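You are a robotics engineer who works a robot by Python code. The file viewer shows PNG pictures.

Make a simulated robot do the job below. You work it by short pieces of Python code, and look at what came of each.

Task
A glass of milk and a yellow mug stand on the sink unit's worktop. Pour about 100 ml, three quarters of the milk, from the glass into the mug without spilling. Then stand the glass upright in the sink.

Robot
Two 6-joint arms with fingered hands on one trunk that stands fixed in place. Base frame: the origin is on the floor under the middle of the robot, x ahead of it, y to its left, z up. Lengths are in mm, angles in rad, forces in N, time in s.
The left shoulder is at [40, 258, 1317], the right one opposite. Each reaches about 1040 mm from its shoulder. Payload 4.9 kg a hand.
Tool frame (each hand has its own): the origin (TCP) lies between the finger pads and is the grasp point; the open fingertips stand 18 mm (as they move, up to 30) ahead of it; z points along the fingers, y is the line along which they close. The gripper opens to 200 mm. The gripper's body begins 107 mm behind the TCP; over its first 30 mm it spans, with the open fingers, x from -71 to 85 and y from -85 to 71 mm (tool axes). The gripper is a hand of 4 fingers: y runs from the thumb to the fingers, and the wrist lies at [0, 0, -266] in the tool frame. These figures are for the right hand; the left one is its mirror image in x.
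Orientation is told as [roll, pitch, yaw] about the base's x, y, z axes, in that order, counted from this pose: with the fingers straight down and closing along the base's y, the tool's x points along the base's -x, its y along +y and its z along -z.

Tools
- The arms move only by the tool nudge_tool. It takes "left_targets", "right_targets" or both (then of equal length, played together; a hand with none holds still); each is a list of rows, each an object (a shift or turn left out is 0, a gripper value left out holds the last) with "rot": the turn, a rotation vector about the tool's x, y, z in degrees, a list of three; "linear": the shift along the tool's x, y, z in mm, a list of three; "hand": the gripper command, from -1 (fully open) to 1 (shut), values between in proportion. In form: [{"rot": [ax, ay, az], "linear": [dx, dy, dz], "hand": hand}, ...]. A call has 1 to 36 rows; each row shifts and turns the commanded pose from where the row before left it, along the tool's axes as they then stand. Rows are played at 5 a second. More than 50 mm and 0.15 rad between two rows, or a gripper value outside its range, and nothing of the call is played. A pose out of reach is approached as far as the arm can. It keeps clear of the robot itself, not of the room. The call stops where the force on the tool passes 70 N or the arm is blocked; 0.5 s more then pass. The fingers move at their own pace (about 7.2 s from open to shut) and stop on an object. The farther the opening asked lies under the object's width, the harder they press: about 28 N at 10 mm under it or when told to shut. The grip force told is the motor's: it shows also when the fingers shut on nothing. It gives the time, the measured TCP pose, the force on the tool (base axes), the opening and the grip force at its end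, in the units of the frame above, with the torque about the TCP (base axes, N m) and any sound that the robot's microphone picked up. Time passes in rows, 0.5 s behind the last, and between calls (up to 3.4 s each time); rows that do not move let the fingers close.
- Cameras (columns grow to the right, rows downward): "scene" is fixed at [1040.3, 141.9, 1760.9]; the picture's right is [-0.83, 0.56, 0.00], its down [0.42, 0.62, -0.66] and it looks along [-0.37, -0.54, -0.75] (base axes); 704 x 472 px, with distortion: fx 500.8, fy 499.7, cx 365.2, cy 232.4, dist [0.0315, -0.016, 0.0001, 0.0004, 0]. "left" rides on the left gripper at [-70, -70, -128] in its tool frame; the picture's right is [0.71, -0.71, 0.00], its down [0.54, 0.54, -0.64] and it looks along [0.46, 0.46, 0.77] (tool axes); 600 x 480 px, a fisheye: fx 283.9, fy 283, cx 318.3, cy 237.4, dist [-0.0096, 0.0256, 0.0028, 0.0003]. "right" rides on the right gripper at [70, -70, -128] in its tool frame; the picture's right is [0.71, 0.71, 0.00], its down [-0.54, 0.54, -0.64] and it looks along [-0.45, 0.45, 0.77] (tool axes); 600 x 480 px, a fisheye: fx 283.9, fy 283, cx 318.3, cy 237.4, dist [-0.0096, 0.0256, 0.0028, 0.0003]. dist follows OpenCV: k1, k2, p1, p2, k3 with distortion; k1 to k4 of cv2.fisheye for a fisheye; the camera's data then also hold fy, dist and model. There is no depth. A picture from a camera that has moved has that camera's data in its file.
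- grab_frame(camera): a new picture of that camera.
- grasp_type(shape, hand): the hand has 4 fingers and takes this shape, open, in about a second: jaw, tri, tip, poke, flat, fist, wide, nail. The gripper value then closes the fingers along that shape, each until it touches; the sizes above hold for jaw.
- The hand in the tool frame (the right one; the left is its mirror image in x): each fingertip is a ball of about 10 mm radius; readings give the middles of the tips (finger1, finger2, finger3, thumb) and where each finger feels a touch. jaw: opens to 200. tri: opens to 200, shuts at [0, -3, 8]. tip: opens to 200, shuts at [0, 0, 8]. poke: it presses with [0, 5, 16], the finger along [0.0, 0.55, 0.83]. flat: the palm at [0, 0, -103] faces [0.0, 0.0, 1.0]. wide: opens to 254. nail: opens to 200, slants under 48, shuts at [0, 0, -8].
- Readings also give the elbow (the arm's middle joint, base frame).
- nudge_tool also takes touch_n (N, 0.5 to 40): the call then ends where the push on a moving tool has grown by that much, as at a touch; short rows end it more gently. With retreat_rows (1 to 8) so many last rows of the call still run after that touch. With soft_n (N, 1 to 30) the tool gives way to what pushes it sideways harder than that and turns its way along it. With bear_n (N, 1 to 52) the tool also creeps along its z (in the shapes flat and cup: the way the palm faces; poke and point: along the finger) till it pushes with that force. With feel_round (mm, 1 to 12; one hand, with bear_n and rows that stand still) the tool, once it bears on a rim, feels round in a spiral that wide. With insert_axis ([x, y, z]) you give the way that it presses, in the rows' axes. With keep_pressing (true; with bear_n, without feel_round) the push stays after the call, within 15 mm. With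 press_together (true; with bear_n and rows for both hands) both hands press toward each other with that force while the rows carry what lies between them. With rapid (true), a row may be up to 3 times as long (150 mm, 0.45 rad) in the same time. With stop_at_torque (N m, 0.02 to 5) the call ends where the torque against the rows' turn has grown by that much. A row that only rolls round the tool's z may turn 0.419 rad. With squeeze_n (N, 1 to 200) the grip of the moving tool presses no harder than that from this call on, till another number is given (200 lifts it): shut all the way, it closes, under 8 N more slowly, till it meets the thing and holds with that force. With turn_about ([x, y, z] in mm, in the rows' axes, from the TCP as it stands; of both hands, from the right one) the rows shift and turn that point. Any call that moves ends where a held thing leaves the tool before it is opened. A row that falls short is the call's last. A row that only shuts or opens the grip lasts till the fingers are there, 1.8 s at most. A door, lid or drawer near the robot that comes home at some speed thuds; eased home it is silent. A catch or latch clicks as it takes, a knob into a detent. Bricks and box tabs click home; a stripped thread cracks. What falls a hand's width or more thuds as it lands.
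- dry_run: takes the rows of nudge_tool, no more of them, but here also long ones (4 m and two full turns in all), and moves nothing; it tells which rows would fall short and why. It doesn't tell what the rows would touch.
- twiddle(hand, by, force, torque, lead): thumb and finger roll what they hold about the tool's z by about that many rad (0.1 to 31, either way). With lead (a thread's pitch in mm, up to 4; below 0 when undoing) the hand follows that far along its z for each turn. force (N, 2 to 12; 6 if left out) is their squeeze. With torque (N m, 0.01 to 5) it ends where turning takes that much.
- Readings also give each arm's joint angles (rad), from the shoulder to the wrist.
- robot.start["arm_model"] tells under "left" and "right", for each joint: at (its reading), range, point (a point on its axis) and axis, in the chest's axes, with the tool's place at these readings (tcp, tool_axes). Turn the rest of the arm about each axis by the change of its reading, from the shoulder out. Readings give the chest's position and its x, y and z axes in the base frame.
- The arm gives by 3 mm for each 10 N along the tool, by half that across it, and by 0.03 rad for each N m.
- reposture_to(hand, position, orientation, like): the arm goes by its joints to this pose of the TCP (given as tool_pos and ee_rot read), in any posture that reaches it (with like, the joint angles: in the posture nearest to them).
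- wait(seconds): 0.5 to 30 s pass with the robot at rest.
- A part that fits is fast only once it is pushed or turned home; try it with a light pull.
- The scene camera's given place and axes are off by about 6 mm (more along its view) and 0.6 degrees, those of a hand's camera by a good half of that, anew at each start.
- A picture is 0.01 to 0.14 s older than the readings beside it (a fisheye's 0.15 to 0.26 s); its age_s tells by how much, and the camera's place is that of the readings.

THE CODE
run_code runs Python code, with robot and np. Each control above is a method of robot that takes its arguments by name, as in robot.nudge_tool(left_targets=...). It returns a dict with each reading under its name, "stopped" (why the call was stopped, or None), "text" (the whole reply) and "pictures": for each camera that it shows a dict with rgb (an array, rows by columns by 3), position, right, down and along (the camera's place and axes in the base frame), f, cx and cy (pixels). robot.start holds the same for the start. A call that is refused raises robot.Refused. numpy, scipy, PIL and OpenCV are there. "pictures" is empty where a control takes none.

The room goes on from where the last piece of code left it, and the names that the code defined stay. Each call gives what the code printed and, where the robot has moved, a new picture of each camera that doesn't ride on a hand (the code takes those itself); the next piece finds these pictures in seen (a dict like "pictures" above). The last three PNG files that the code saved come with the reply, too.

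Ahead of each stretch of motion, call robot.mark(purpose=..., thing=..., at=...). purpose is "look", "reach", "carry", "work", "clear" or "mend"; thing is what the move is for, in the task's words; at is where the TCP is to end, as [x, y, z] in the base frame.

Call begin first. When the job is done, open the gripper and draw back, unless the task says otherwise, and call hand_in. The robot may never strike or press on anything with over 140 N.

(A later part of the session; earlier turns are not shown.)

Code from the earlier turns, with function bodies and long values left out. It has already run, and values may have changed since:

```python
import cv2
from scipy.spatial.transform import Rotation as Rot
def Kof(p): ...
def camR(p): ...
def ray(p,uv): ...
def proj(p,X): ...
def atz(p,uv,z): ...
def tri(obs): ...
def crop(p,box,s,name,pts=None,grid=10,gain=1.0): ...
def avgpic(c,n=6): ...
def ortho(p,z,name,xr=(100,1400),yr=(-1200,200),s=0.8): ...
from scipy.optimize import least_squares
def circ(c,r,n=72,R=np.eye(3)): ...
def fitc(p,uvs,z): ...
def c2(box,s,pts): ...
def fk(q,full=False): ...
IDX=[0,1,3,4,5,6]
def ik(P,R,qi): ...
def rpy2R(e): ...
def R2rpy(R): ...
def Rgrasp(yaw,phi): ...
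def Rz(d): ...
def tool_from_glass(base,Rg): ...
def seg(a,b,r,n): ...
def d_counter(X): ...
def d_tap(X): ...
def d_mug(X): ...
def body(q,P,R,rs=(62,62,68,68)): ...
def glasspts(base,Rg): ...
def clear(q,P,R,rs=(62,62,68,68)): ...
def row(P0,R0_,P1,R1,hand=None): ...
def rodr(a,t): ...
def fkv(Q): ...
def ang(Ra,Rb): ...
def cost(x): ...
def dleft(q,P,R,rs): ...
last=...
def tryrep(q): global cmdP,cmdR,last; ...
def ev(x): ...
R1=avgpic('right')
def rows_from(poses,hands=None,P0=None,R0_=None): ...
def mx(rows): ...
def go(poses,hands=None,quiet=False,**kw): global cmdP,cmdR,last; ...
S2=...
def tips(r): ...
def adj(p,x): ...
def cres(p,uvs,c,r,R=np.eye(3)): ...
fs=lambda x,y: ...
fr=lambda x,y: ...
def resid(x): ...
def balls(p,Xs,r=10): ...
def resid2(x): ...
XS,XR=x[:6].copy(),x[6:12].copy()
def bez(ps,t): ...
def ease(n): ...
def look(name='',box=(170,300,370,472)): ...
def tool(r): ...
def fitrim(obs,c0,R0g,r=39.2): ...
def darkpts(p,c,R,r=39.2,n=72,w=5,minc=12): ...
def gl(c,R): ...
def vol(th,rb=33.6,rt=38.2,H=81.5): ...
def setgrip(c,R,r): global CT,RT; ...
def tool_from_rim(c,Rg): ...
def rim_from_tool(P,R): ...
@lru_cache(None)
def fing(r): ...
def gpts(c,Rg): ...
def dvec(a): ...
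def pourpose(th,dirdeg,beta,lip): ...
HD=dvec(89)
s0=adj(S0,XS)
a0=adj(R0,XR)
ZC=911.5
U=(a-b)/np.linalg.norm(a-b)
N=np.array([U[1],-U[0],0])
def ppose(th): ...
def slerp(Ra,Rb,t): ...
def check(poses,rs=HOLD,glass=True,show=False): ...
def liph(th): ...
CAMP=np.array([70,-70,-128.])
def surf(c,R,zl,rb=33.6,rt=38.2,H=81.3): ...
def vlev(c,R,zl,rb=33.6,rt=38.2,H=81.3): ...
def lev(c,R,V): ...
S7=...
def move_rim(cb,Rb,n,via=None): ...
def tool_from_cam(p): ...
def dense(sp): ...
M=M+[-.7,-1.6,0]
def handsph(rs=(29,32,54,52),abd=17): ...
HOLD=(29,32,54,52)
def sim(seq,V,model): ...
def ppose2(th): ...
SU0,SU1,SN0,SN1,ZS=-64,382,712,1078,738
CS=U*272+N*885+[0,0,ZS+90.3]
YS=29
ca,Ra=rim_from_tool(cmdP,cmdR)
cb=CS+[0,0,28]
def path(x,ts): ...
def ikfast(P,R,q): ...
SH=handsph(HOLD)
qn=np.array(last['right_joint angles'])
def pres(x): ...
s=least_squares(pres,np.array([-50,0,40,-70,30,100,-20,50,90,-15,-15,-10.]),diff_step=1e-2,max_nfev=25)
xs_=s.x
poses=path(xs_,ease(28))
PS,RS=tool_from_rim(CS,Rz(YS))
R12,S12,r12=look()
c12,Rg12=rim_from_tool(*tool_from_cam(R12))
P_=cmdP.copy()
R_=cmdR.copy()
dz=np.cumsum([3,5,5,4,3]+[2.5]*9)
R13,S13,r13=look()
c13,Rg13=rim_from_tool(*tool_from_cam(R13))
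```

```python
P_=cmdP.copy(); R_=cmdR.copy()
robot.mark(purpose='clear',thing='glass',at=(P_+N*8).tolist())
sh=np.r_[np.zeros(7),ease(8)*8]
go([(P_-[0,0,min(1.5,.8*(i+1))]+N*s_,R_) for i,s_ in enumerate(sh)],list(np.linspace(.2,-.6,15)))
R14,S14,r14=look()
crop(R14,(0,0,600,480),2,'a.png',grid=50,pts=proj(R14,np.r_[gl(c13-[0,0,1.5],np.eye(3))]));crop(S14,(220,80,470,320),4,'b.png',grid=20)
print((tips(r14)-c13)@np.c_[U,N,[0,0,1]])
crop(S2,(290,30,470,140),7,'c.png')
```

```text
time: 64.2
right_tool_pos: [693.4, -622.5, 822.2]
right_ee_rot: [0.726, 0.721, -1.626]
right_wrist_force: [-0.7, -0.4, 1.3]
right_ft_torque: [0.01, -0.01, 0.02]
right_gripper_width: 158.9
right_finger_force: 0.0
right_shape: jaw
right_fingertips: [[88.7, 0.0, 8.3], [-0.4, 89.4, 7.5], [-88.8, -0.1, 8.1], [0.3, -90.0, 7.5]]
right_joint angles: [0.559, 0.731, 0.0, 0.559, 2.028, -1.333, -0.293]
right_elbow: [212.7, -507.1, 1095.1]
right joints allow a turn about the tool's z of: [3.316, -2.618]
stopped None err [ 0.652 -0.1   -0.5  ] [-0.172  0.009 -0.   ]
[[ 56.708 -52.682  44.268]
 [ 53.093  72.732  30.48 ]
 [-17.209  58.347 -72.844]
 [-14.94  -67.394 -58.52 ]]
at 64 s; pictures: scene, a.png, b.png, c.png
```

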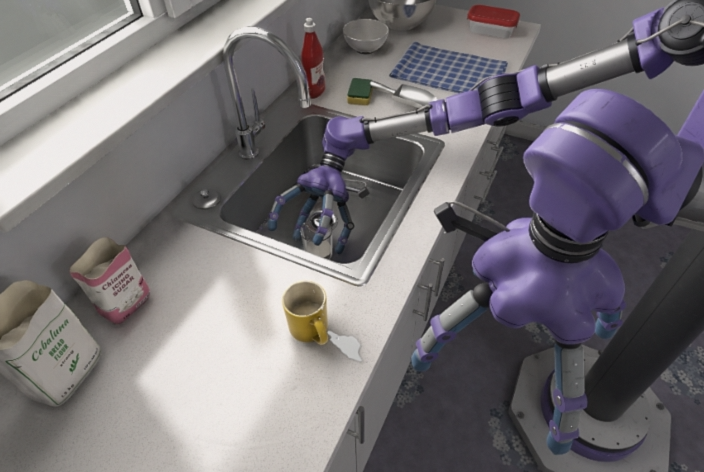

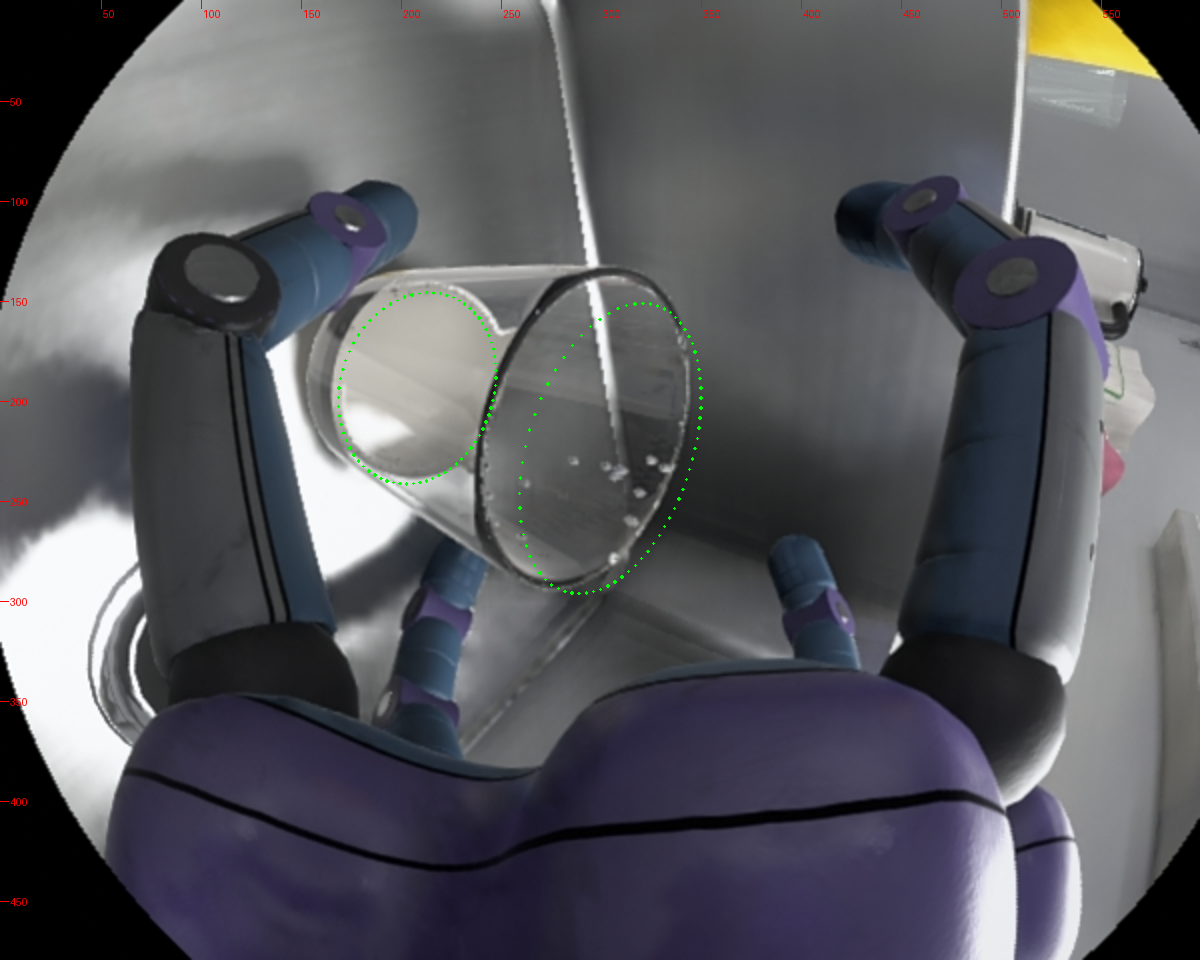

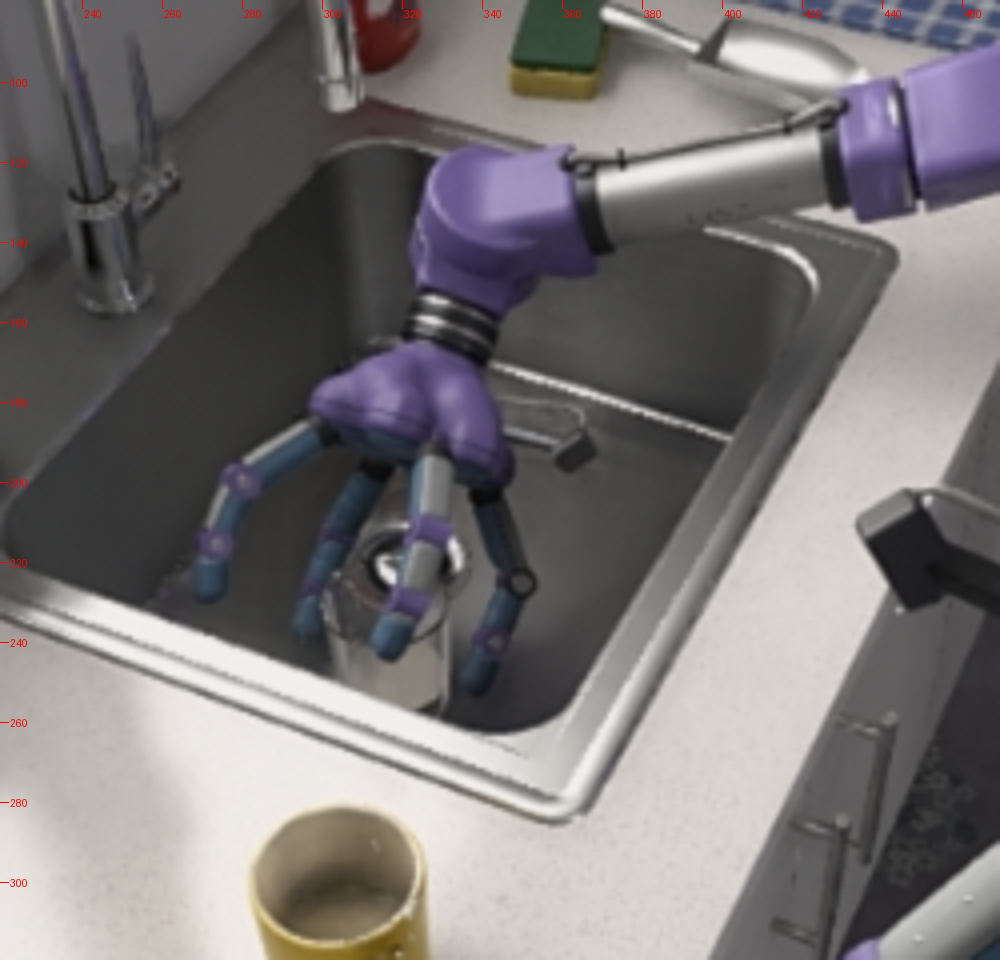

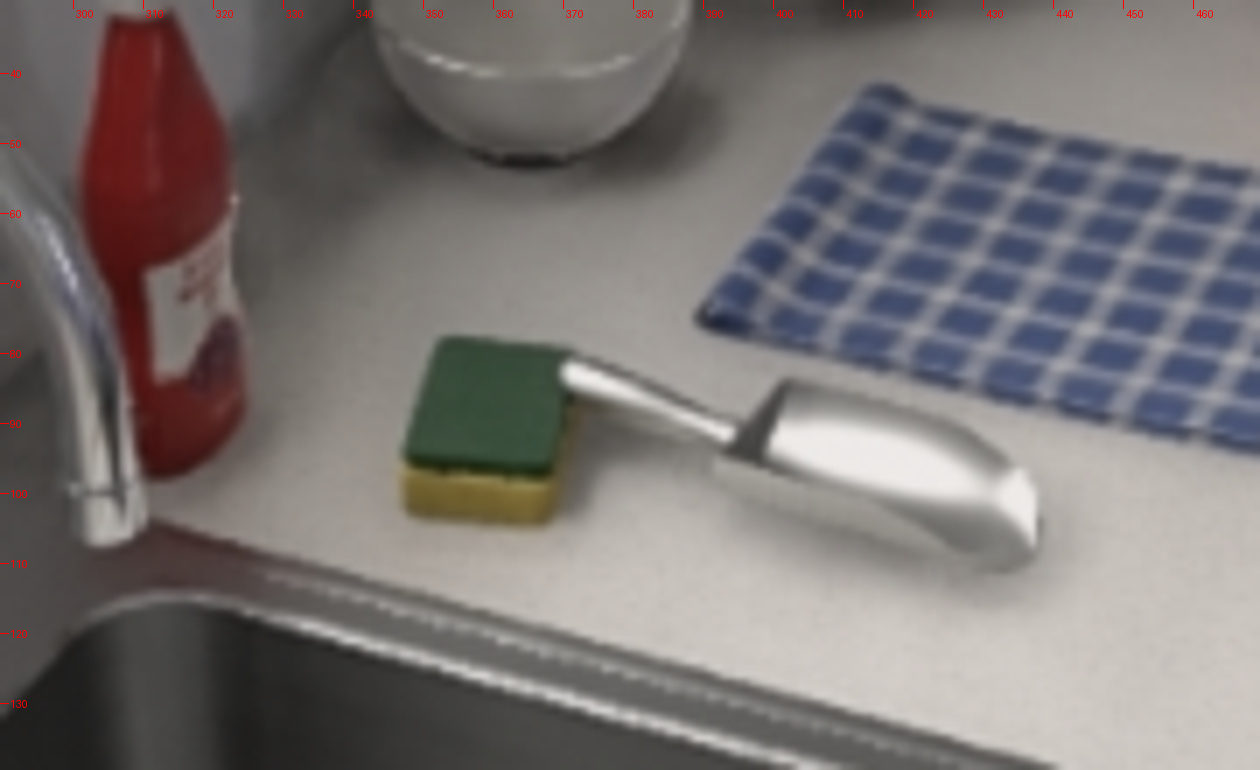

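```python
h14=c2((0,0),2,[(610,271),(650,287),(680,335),(690,395),(675,465),(635,535),(590,575),(545,587),(505,568),(483,520),(482,450),(500,380),(535,315),(570,280)])
c,Rr,e=fitrim([(R14,h14,1)],c13,np.eye(3)); print(c,Rr[:,2],np.degrees(np.arccos(Rr[2,2])),e); CG=c.copy()
print((tips(r14)-CG)@np.c_[U,N,[0,0,1]])
f=lambda x,y:c2((290,30),7,[(x,y)])[0]
B=np.array([atz(s0,f(*p),ZC) for p in [(405,519),(552,529)]]); print(B)
for h in (26,30,34,38):
    T=np.array([atz(s0,f(*p),ZC+h) for p in [(402,461),(553,472),(578,346),(440,335)]]); print(h,T[:,:2].round().tolist(),np.linalg.norm(T-np.roll(T,1,0),axis=1).round())
for h in (20,30,40,50,60): print('handle end',h,atz(s0,f(563,372),ZC+h))
print('scoop',atz(s0,f(735,437),ZC+22),atz(s0,f(1035,520),ZC+15),'bottle',atz(s0,f(170,425),ZC))
crop(a0,(20,0,130,90),9,'a.png')
ortho(adj(S2,XS),ZC+32,'b.png',(100,560),(-1120,-700),2)
```

```text
[ 667.686 -621.094  830.648] [-0.001 -0.002  1.   ] 0.1044182593181493 1.1480891708906535
[[ 65.16  -41.66   45.444]
 [ 61.544  83.754  31.657]
 [ -8.757  69.369 -71.668]
 [ -6.489 -56.372 -57.343]]
[[ 370.974 -931.448  911.5  ]
 [ 324.308 -890.456  911.5  ]]
26 [[370.0, -934.0], [323.0, -892.0], [260.0, -964.0], [304.0, -1006.0]] [97. 63. 96. 60.]
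30 [[373.0, -929.0], [326.0, -887.0], [264.0, -959.0], [307.0, -1000.0]] [97. 63. 95. 60.]
34 [[376.0, -924.0], [330.0, -882.0], [267.0, -954.0], [311.0, -994.0]] [96. 63. 95. 60.]
38 [[379.0, -919.0], [333.0, -877.0], [271.0, -948.0], [315.0, -989.0]] [96. 62. 95. 59.]
handle end 20 [ 271.08  -959.368  931.5  ]
handle end 30 [ 280.324 -946.107  941.5  ]
handle end 40 [ 289.567 -932.845  951.5  ]
handle end 50 [ 298.81  -919.584  961.5  ]
handle end 60 [ 308.053 -906.323  971.5  ]
scoop [ 241.815 -874.893  933.5  ] [ 169.999 -764.314  926.5  ] bottle [  416.388 -1048.156   911.5  ]
at 64 s; pictures: a.png, b.png
```

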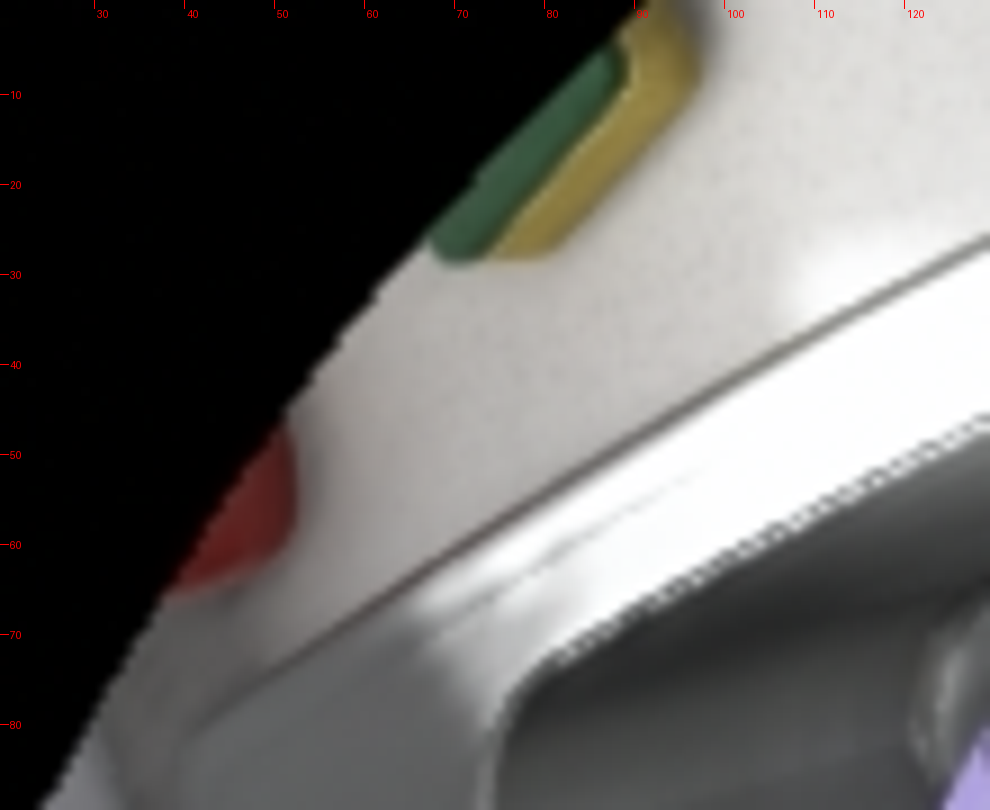

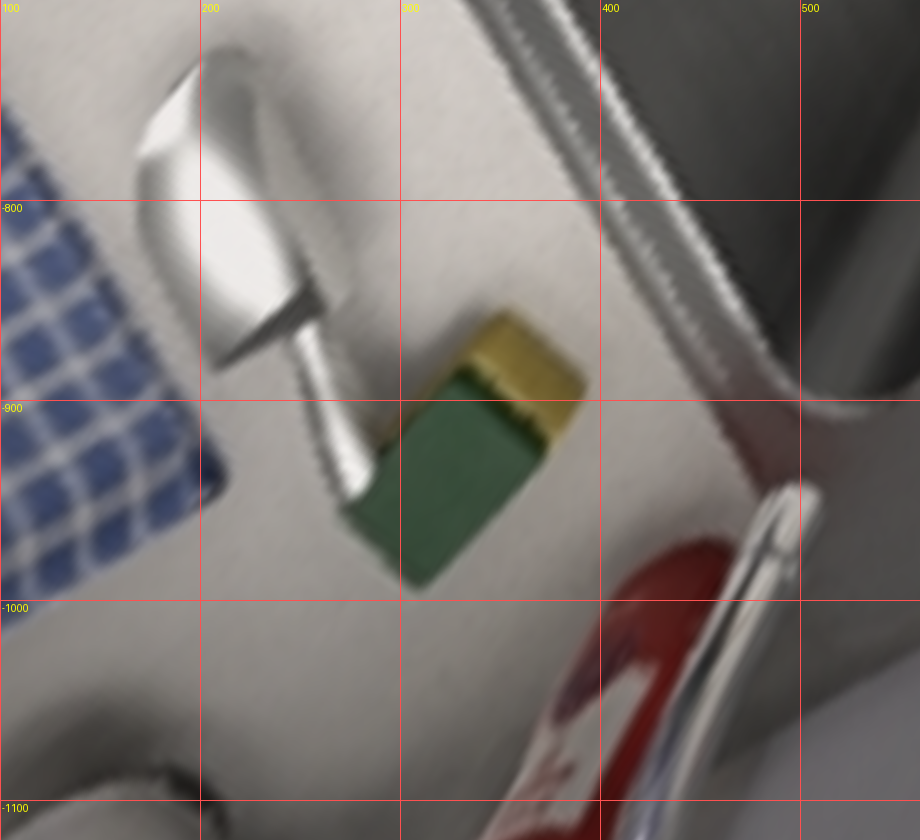

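```python
SP=np.array([315.5,-947,ZC]); SA=48.
def Rdown(xdeg,leandir=0,lean=0):
    x=dvec(xdeg); z=np.array([0,0,-1.]); R=np.c_[x,np.cross(z,x),z]
    return Rot.from_rotvec(np.cross([0,0,1],dvec(leandir))*np.radians(lean)).as_matrix()@R
BOT=np.array([[416,-1048,ZC+h,r] for h,r in [(20,40),(50,40),(80,40),(110,39),(140,35),(170,28),(200,20),(230,16),(250,12)]])
SCO=np.array(seg([248,-865,ZC+30],[290,-921,ZC+45],10,6)+seg([185,-770,ZC+15],[225,-845,ZC+15],38,4))
OBS=np.r_[BOT,SCO]
def d_obs(X): return (np.linalg.norm(X[:,None]-OBS[None,:,:3],axis=2)-OBS[:,3]).min(1)
def d_glass(X):
    h=np.linalg.norm(X[:,:2]-CG[:2],axis=1)-(40.2-np.clip(CG[2]-X[:,2],0,90)*.053); z=X[:,2]-CG[2]
    return np.where((h>0)|(z>0),np.hypot(np.maximum(h,0),np.maximum(z,0)),np.maximum(h,z))
for k in range(4):
    R=Rdown(SA+45+90*k); P=SP+[0,0,23]; q,e=ik(P,R,[.5,1.2,0,.7,1.2,-2.,0]); X,rad=body(q,P,R,(70,)*4)
    print(k,q,round(e,1),clear(q,P,R,(70,)*4),(d_obs(X)-rad).min().round(),'cam',(R@CAMP).round())
    for a in (120,300):
        R=Rdown(a+45+90*k,180,2.5); P=np.array([797,-265,ZC+23]); 
        b=min([ik(P,R,[1.2,0,0,.5,.3,-2.,s_]) for s_ in (-2,0,2)],key=lambda t:t[1]); print('     ',a,b)
g=S14['rgb'].astype(float)
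xs=np.arange(760,850,1.); ys=np.arange(-330,-210,1.); XX,YY=np.meshgrid(xs,ys); PG=np.c_[XX.ravel(),YY.ravel(),np.full(XX.size,ZC)]
pud=c2((260,220),7,[(475,778),(495,780),(545,810),(620,818),(650,812),(685,845),(702,880),(690,925),(716,988),(690,989),(620,965),(560,910),(492,836),(495,820),(478,803)])
PP=np.array([atz(S7,uv,ZC) for uv in pud])[:,:2].astype(np.float32)
PUD=np.array([p[:2] for p in PG if cv2.pointPolygonTest(PP,(float(p[0]),float(p[1])),False)>=0])
SW=handsph((57,)*4,abd=0)
sb=np.array([[a,b,h] for a in np.linspace(-47.5,47.5,13) for b in np.linspace(-30.5,30.5,9) for h in (5,28)])
for a in (70,80,90,100,110,120,130,140,150,160):
    R=Rdown(a+45,180,2.5); best=[]; cov=np.zeros(len(PUD),bool)
    for cx in range(770,806,3):
        for cy in range(-310,-235,3):
            P=np.array([cx,cy,ZC+23]); cl=min((d_mug(P+SW[:,:3]@R.T)-SW[:,3]).min(),d_mug(sb@Rz(a).T+[cx,cy,ZC]).min()+3)
            if cl>8:
                l=(PUD-[cx,cy])@Rz(a)[:2,:2]; ins=(np.abs(l[:,0])<46)&(np.abs(l[:,1])<29); best.append((round(ins.mean(),2),round(ins[PUD[:,1]<-285].mean(),2),cx,cy,round(cl))); cov|=ins
    print(a,max(best),max(best,key=lambda b:b[1]),cov.mean().round(2))
```

```text
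0 [ 0.183  1.336  0.     0.659  1.851 -1.814 -0.364] 0.0 [2.0, 280.0, 680.0] 28.0 cam [-74.  66. 128.]
      120 (array([ 1.101,  0.009,  0.   ,  0.61 ,  0.694, -2.051, -0.627]), np.float64(1.460487031789502e-06))
      300 (array([ 1.101,  0.009,  0.   ,  0.61 ,  0.694, -2.051,  2.515]), np.float64(3.0635245144974385e-06))
1 [ 0.184  1.336  0.     0.658  1.85  -1.814 -1.935] 0.0 [2.0, 280.0, 680.0] 26.0 cam [-66. -74. 128.]
      120 (array([ 1.101,  0.009,  0.   ,  0.61 ,  0.694, -2.051, -2.198]), np.float64(1.7245827264062611e-06))
      300 (array([ 1.101,  0.009,  0.   ,  0.61 ,  0.694, -2.051,  0.944]), np.float64(1.8830353615151585e-06))
2 [ 1.131  1.161  0.     0.035  0.953 -1.768  2.455] 15.9 [2.0, 277.0, 644.0] -10.0 cam [ 74. -66. 128.]
      120 (array([ 1.101,  0.009,  0.   ,  0.61 ,  0.694, -2.051,  2.515]), np.float64(3.0635245144974385e-06))
      300 (array([ 1.101,  0.009,  0.   ,  0.61 ,  0.694, -2.051, -0.627]), np.float64(1.460487074258409e-06))
3 [ 0.183  1.336  0.     0.659  1.851 -1.814  1.207] 0.0 [2.0, 241.0, 638.0] 28.0 cam [ 66.  74. 128.]
      120 (array([ 1.101,  0.009,  0.   ,  0.61 ,  0.694, -2.051,  0.944]), np.float64(1.8830353615151585e-06))
      300 (array([ 1.101,  0.009,  0.   ,  0.61 ,  0.694, -2.051, -2.198]), np.float64(1.7245824520996395e-06))
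Traceback (most recent call last):
  File "code45", line 33, in <module>
    print(a,max(best),max(best,key=lambda b:b[1]),cov.mean().round(2))
            ~~~^^^^^^
ValueError: max() iterable argument is empty
at 64 s; pictures: none, as the robot has not moved
```

```python
for a in range(0,180,10):
    R=Rdown(a+45,180,2.5); best=[]; cov=np.zeros(len(PUD),bool)
    for cx in range(752,810,3):
        for cy in range(-330,-215,3):
            P=np.array([cx,cy,ZC+23]); cl=min((d_mug(P+SW[:,:3]@R.T)-SW[:,3]).min(),d_mug(sb@Rz(a).T+[cx,cy,ZC]).min()+4)
            if cl>7:
                l=(PUD-[cx,cy])@Rz(a)[:2,:2]; ins=(np.abs(l[:,0])<46)&(np.abs(l[:,1])<29); best.append((float(round(ins.mean(),2)),float(round(ins[PUD[:,1]<-285].mean(),2)),cx,cy,round(cl))); cov|=ins
    if best: print(a,max(best),max(best,key=lambda b:b[1]),cov.mean().round(2))
print(fing(57),M)
a1=adj(R1,XR); Mo=M+[.7,1.6,0]
for uv in c2((20,0),6,[(280,345),(340,270),(420,232),(490,220),(560,255),(598,340),(570,420)]):
    o,d=ray(a1,uv); nn=np.cross(HD,[0,0,1]); X=o+d*((Mo-o)@nn)/(d@nn); print(((X-Mo)@HD).round(),(X[2]-ZC).round(),proj(s0,X))
```

```text
0 (0.15, 0.0, 755, -231, 7) (0.1, 0.0, 752, -231, 9) 0.15
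10 (0.39, 0.0, 809, -231, 7) (0.18, 0.0, 806, -219, 8) 0.39
20 (0.74, 0.0, 809, -249, 8) (0.02, 0.0, 752, -219, 7) 0.74
30 (0.79, 0.07, 803, -255, 7) (0.79, 0.07, 803, -255, 7) 0.79
40 (0.61, 0.0, 788, -249, 8) (0.04, 0.0, 752, -240, 9) 0.61
50 (0.44, 0.0, 773, -252, 8) (0.08, 0.0, 752, -255, 8) 0.44
60 (0.21, 0.0, 758, -267, 8) (0.11, 0.0, 752, -270, 8) 0.26
70 (0.12, 0.0, 776, -216, 7) (0.0, 0.0, 752, -240, 8) 0.13
80 (0.04, 0.0, 764, -222, 8) (0.0, 0.0, 752, -231, 8) 0.04
90 (0.01, 0.0, 755, -219, 8) (0.0, 0.0, 752, -231, 9) 0.01
100 (0.66, 0.0, 809, -231, 7) (0.47, 0.0, 806, -219, 8) 0.67
110 (0.77, 0.02, 803, -237, 8) (0.77, 0.02, 803, -237, 8) 0.78
120 (0.83, 0.17, 797, -243, 8) (0.79, 0.18, 803, -240, 8) 0.84
130 (0.84, 0.22, 788, -249, 8) (0.84, 0.22, 788, -249, 8) 0.84
140 (0.69, 0.01, 776, -243, 8) (0.65, 0.05, 773, -252, 8) 0.74
150 (0.47, 0.0, 764, -240, 7) (0.33, 0.02, 758, -267, 8) 0.62
160 (0.27, 0.0, 767, -222, 8) (0.21, 0.0, 752, -240, 8) 0.43
170 (0.21, 0.0, 764, -222, 8) (0.12, 0.0, 752, -231, 8) 0.29
[[  55.    -118.   ]
 [  84.79   -54.655]
 [  72.688  -13.394]
 [  57.       7.34 ]] [ 840.403 -347.109 1005.289]
38.0 9.0 [[318.109 337.032]]
56.0 19.0 [[322.74  341.857]]
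68.0 35.0 [[325.53  342.256]]
75.0 51.0 [[326.828 340.536]]
72.0 71.0 [[325.438 333.909]]
59.0 87.0 [[320.848 323.363]]
41.0 87.0 [[315.99  316.281]]
at 64 s; pictures: none, as the robot has not moved
```

```python
def q7(x): q=np.zeros(7); q[IDX]=x; return q
def bodyq(q,SH):
    P,R,pts,_=fk(q,True); A=np.linspace(pts[5],pts[3],9); return P,R,np.r_[P+SH[:,:3]@R.T,A],np.r_[SH[:,3],[55]*9]
def plan(qa,qb,init,SH,marg,n=18):
    def f(x):
        cs=[qa]+[q7(v) for v in x.reshape(-1,6)]+[qb]; o=[]; Pp,Rp=fk(qa); qp=qa
        for t in ease(n):
            q=bez(cs,t); P,R,X,rad=bodyq(q,SH)
            o+=[w*max(0,mm-(fn(X)-rad).min()) for fn,mm,w in marg(P)]+[400*max(0,q[1]-1.36),200*max(0,-2.55-q[5]),200*max(0,.42-q[3])]
            o+=list(.15*(P-Pp))+[20*ang(R,Rp)]+list(10*(q-qp)); Pp,Rp,qp=P,R,q
        return np.array(o)
    s=least_squares(f,np.concatenate([q[IDX] for q in init]),diff_step=1e-3,max_nfev=25)
    return [qa]+[q7(v) for v in s.x.reshape(-1,6)]+[qb]
def report(Q,SH,every=1):
    o=[]
    for i,q in enumerate(Q):
        P,R,X,rad=bodyq(q,SH); o.append([round((fn(X)-rad).min()) for fn in (d_counter,d_tap,d_glass,d_obs,d_mug)])
        if i%every==0: print(P.round(),q.round(2),o[-1])
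    print('min counter,tap,glass,obs,mug',np.min(o,0)); return np.min(o,0)
ZS=740
qa,_=ik(cmdP,cmdR,np.array(last['right_joint angles'])); RSP=Rdown(SA+45); PSP=SP+[0,0,23]
Ppre=PSP+[42,20,62]; qb,e=ik(Ppre,RSP,[.18,1.3,0,.7,1.85,-1.8,-.36]); print(qb,e)
qi1,_=ik(cmdP-U*90-N*20+[0,0,70],cmdR,qa); qi2,_=ik(np.array([540,-620,1020.]),slerp(cmdR,RSP,.5),qa); qi3,_=ik(np.array([450,-800,1030.]),slerp(cmdR,RSP,.9),qb)
S89=handsph((89,)*4); Pa=cmdP.copy()
def marg(P):
    da=np.linalg.norm(P-Pa); db=np.linalg.norm(P-Ppre)
    return [(d_counter,45,1),(d_tap,55,1),(d_glass,min(30,10+.12*da),3),(d_obs,min(45,22+.3*db),1)]
cs=plan(qa,qb,[qi1,qi2,qi3],S89,marg); Q=[bez(cs,t) for t in ease(28)]; report(Q,S89)
poses=[fk(q) for q in Q]; print(mx(rows_from(poses)),robot.dry_run(right_targets=rows_from(poses+[(PSP,RSP)]))['text'])
```

```text
[ 0.365  1.329  0.     0.743  1.816 -2.023 -0.178] 3.1705758795203536e-06
[ 690. -624.  824.] [ 0.55  0.74  0.    0.57  2.03 -1.35 -0.27] [49, 92, 9, 158, 199]
[ 681. -629.  829.] [ 0.55  0.75  0.    0.57  2.04 -1.39 -0.23] [59, 89, 13, 154, 208]
[ 668. -637.  837.] [ 0.55  0.78  0.    0.58  2.05 -1.45 -0.18] [64, 87, 21, 150, 222]
[ 651. -648.  847.] [ 0.54  0.81  0.    0.6   2.07 -1.52 -0.11] [65, 85, 35, 146, 240]
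[ 633. -661.  860.] [ 0.53  0.85  0.    0.63  2.08 -1.6  -0.05] [72, 86, 53, 143, 260]
[ 615. -675.  873.] [ 0.51  0.9   0.    0.66  2.09 -1.66  0.  ] [86, 89, 74, 140, 281]
[ 598. -690.  888.] [ 0.49  0.94  0.    0.71  2.09 -1.71  0.05] [83, 86, 90, 131, 302]
[ 584. -705.  904.] [ 0.47  0.98  0.    0.75  2.09 -1.75  0.07] [76, 78, 108, 127, 321]
[ 571. -718.  919.] [ 0.45  1.03  0.    0.8   2.09 -1.77  0.08] [77, 72, 126, 127, 338]
[ 560. -729.  934.] [ 0.42  1.07  0.    0.85  2.09 -1.79  0.09] [76, 66, 141, 130, 353]
[ 550. -740.  948.] [ 0.39  1.11  0.    0.89  2.09 -1.81  0.09] [71, 65, 155, 130, 368]
[ 539. -749.  960.] [ 0.37  1.15  0.    0.93  2.1  -1.82  0.1 ] [66, 62, 170, 131, 382]
[ 527. -759.  971.] [ 0.35  1.18  0.    0.94  2.11 -1.84  0.11] [58, 63, 185, 130, 397]
[ 512. -771.  981.] [ 0.33  1.22  0.    0.95  2.13 -1.88  0.13] [52, 69, 201, 126, 415]
[ 494. -783.  989.] [ 0.32  1.25  0.    0.94  2.15 -1.92  0.16] [45, 82, 219, 114, 435]
[ 474. -798.  997.] [ 0.32  1.28  0.    0.92  2.18 -1.97  0.2 ] [41, 101, 238, 95, 457]
[ 451. -813. 1004.] [ 0.32  1.3   0.    0.89  2.2  -2.03  0.24] [44, 125, 258, 77, 482]
[ 428. -829. 1009.] [ 0.32  1.33  0.    0.85  2.21 -2.09  0.27] [50, 150, 279, 64, 507]
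[ 406. -844. 1014.] [ 0.33  1.34  0.    0.81  2.21 -2.14  0.29] [56, 169, 300, 57, 533]
[ 386. -859. 1016.] [ 0.33  1.35  0.    0.77  2.19 -2.18  0.29] [60, 189, 318, 56, 556]
[ 370. -872. 1016.] [ 0.34  1.36  0.    0.75  2.16 -2.2   0.26] [62, 206, 333, 51, 576]
[ 358. -884. 1014.] [ 0.35  1.36  0.    0.73  2.12 -2.19  0.21] [63, 221, 345, 44, 592]
[ 351. -895. 1010.] [ 0.36  1.36  0.    0.72  2.06 -2.18  0.14] [63, 233, 353, 36, 605]
[ 349. -905. 1006.] [ 0.36  1.35  0.    0.72  1.99 -2.14  0.06] [63, 238, 359, 30, 615]
[ 350. -914. 1002.] [ 0.36  1.34  0.    0.72  1.93 -2.1  -0.03] [63, 237, 363, 25, 623]
[ 353. -921.  999.] [ 0.36  1.34  0.    0.73  1.87 -2.06 -0.11] [63, 235, 361, 19, 629]
[ 356. -925.  997.] [ 0.37  1.33  0.    0.74  1.83 -2.03 -0.16] [63, 232, 359, 11, 633]
[ 357. -927.  996.] [ 0.37  1.33  0.    0.74  1.82 -2.02 -0.18] [63, 231, 359, 8, 634]
min counter,tap,glass,obs,mug [ 41  62   9   8 199]
(np.float64(28.5), np.float64(0.079)) every row is in reach
right fingertips at the last pose, as now bent (base frame): [[312.0, -860.0, 925.0], [405.0, -944.0, 925.0], [321.0, -1037.0, 925.0], [227.0, -953.0, 924.0]]
at 64 s; pictures: scene
```

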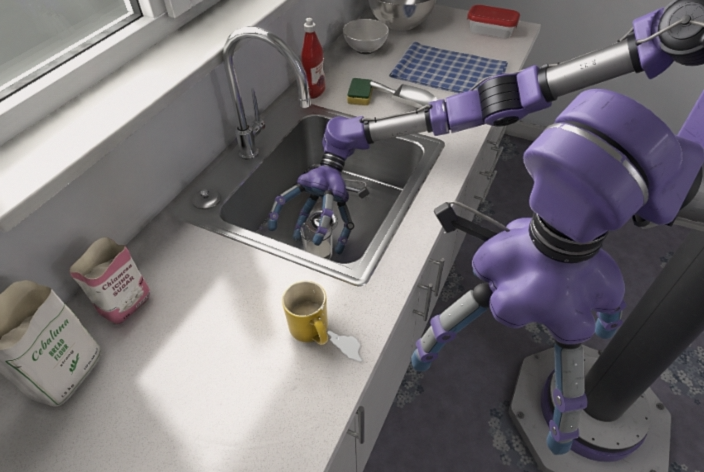

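```python
te=ease(28)[21]; Q=[bez(cs,t*te) for t in ease(26)]; m=report(Q,S89,5); poses=[fk(q) for q in Q]
tx=robot.dry_run(right_targets=rows_from(poses))['text']; print(tx,mx(rows_from(poses)))
if tx.startswith('every row'):
    robot.mark(purpose='mend',thing='sponge, to wipe up the spilled milk',at=PSP.tolist())
    go(poses,[-.6]*8+[-.25]*18)
    R15,S15,r15=look()
    def boxpts(c,a,h=28,L=47.5,W=30.5):
        C=np.array([[L,W],[L,-W],[-L,-W],[-L,W],[L,W]]); e=np.concatenate([np.linspace(p,q,14) for p,q in zip(C[:-1],C[1:])])
        return np.concatenate([np.c_[e,np.full(len(e),z)]@Rz(a).T+c for z in (0,h)])
    pts=np.r_[boxpts(SP,SA),circ([416,-1048,ZC],38),SCO[:6,:3]]
    crop(R15,(0,0,600,480),2,'a.png',grid=50,pts=proj(R15,pts));crop(S15,(260,0,480,160),5,'b.png',grid=20,pts=proj(S15,pts))
```

```text
[ 690. -624.  824.] [ 0.55  0.74  0.    0.57  2.03 -1.35 -0.27] [49, 91, 9, 158, 199]
[ 615. -676.  874.] [ 0.51  0.9   0.    0.66  2.09 -1.66  0.01] [87, 89, 75, 140, 282]
[ 550. -739.  947.] [ 0.39  1.11  0.    0.89  2.09 -1.81  0.09] [72, 65, 155, 130, 367]
[ 480. -793.  995.] [ 0.32  1.27  0.    0.93  2.17 -1.96  0.19] [43, 95, 232, 101, 451]
[ 388. -857. 1016.] [ 0.33  1.35  0.    0.78  2.2  -2.17  0.29] [59, 186, 316, 56, 553]
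[ 358. -884. 1014.] [ 0.35  1.36  0.    0.73  2.12 -2.19  0.21] [63, 221, 345, 44, 592]
min counter,tap,glass,obs,mug [ 41  62   9  44 199]
every row is in reach
right fingertips at the last pose, as now bent (base frame): [[379.0, -799.0, 1022.0], [445.0, -905.0, 1005.0], [338.0, -969.0, 987.0], [271.0, -863.0, 1004.0]] (np.float64(26.9), np.float64(0.067))
time: 69.7
right_tool_pos: [357.0, -886.5, 1012.8]
right_ee_rot: [0.007, 0.206, -1.808]
right_wrist_force: [0.5, 0.2, -0.5]
right_ft_torque: [0.0, 0.03, 0.03]
right_gripper_width: 124.6
right_finger_force: 0.1
right_shape: jaw
right_fingertips: [[71.7, -0.3, 7.8], [0.5, 72.1, 8.3], [-72.3, 1.1, 8.6], [0.5, -71.5, 7.9]]
right_joint angles: [0.372, 1.353, 0.0, 0.709, 2.101, -2.199, 0.201]
right_elbow: [99.2, -621.5, 1253.6]
right joints allow a turn about the tool's z of: [2.793, -3.142]
stopped None err [-0.857 -2.332 -0.949] [ 0.241 -0.398 -0.026]
at 70 s; pictures: scene, a.png, b.png
```

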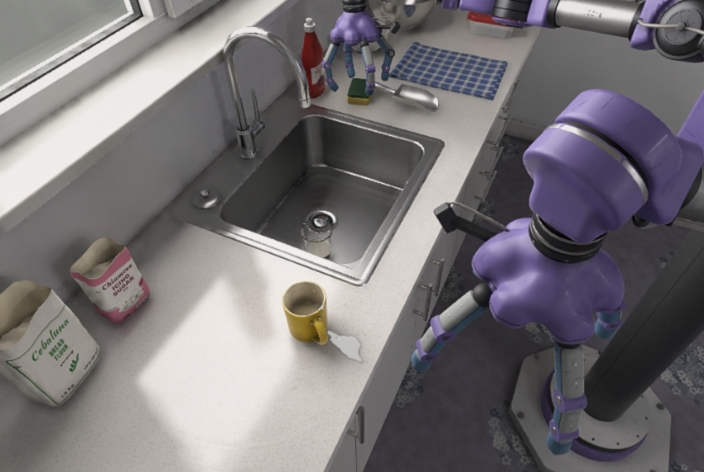

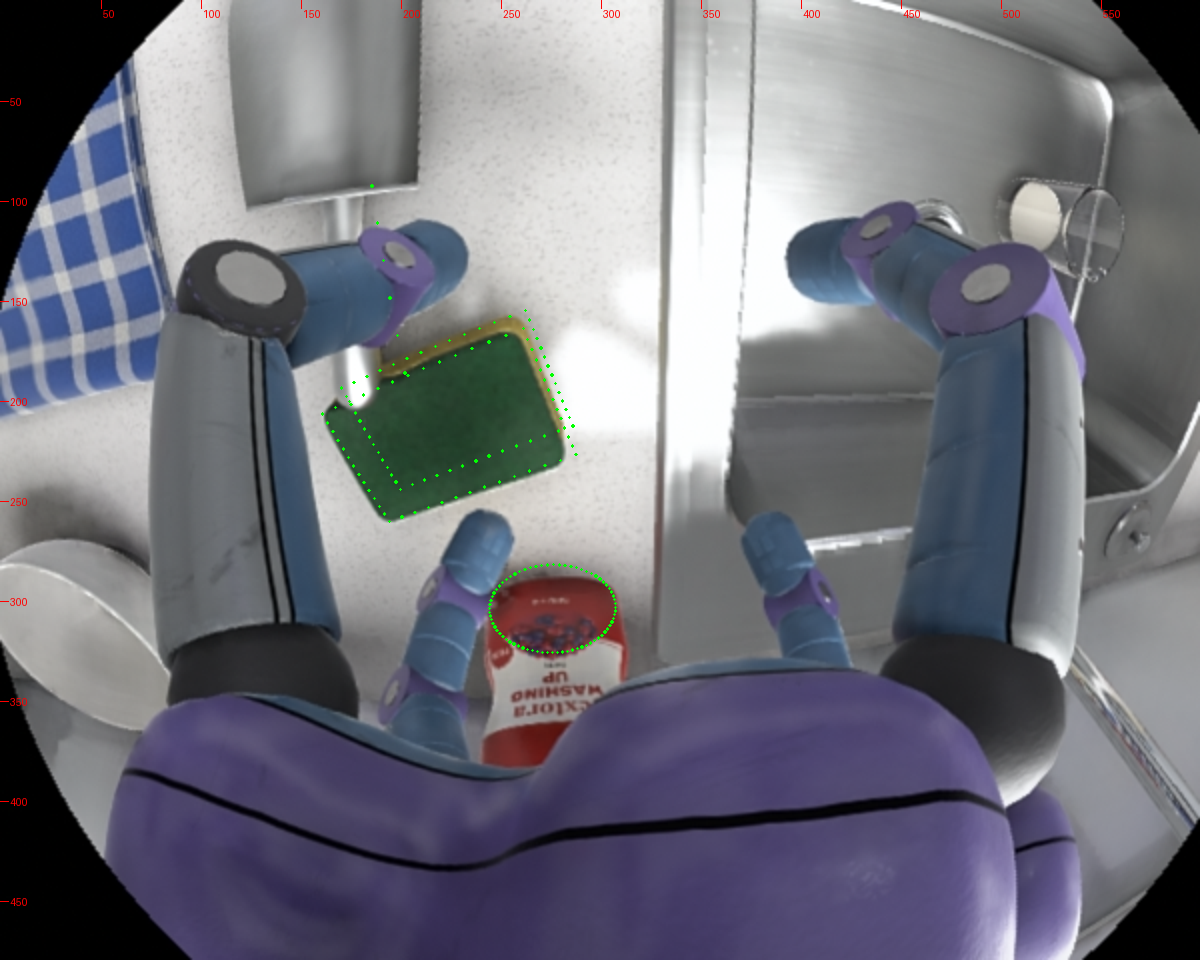

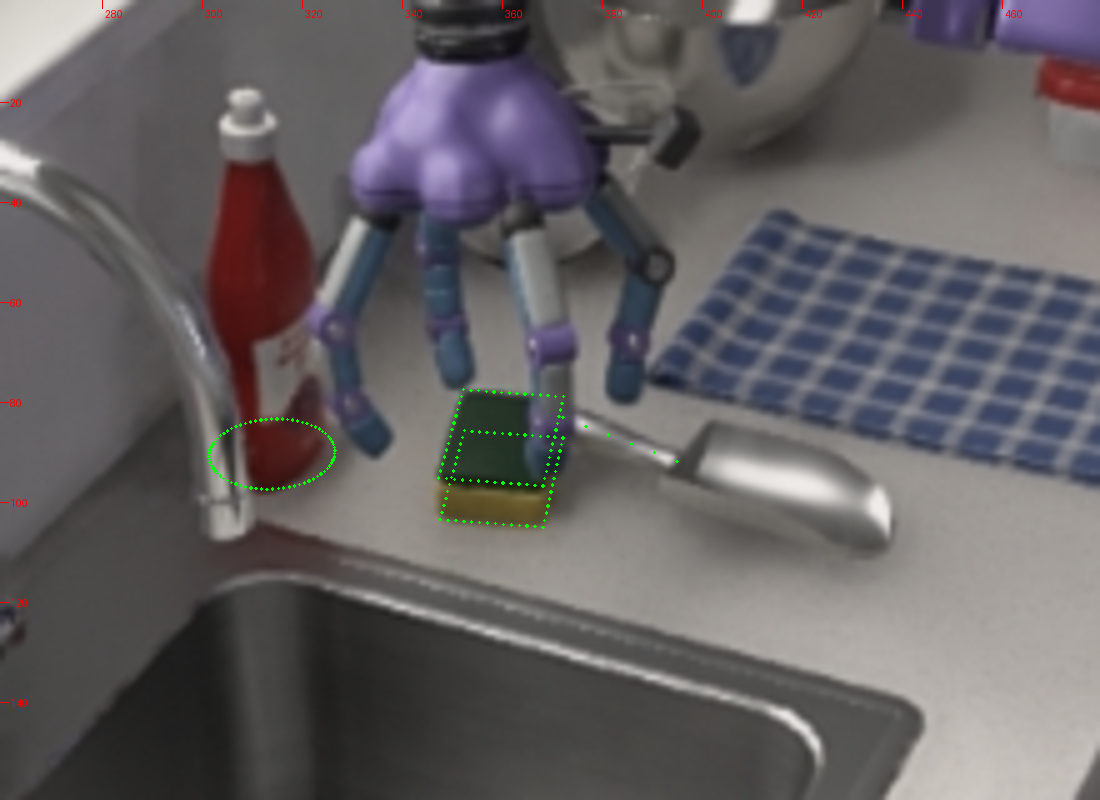

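```python
f=lambda x,y:c2((290,30),7,[(x,y)])[0]
print('handle end',tri([(s0,f(572,373)),(R15,(179,195))]),'base',tri([(s0,f(735,437)),(R15,(171,99))]))
for a,b in [((402,461),(284,231)),((553,472),(259,164.5)),((440,335),(193,261.5)),((578,346),(159.5,205))]: print(tri([(s0,f(*a)),(R15,b)]), atz(R15,b,ZC+28))
print('bottle front',atz(R15,(252,291),ZC+3),atz(R15,(277,287),ZC+3),atz(R15,(305,292),ZC+3))
crop(R15,(130,130,320,290),6,'a.png')
ortho(R15,ZC+28,'b.png',(200,480),(-1080,-820),4)
```

```text
handle end (array([ 273.959, -946.481,  938.119]), [1.2, 1.2]) base (array([ 238.05 , -876.736,  931.432]), [1.9, 1.9])
(array([ 369.095, -937.299,  936.577]), [1.4, 1.4]) [ 369.079 -937.134  939.5  ]
(array([ 323.08 , -892.613,  937.572]), [0.6, 0.6]) [ 323.315 -892.51   939.5  ]
(array([  305.463, -1003.904,   939.366]), [0.7, 0.7]) [  305.754 -1004.549   939.5  ]
(array([ 259.918, -962.71 ,  938.083]), [0.9, 0.9]) [ 259.645 -961.068  939.5  ]
bottle front [  379.769 -1035.367   914.5  ] [  402.877 -1017.853   914.5  ] [  435.641 -1011.651   914.5  ]
at 70 s; pictures: a.png, b.png
```

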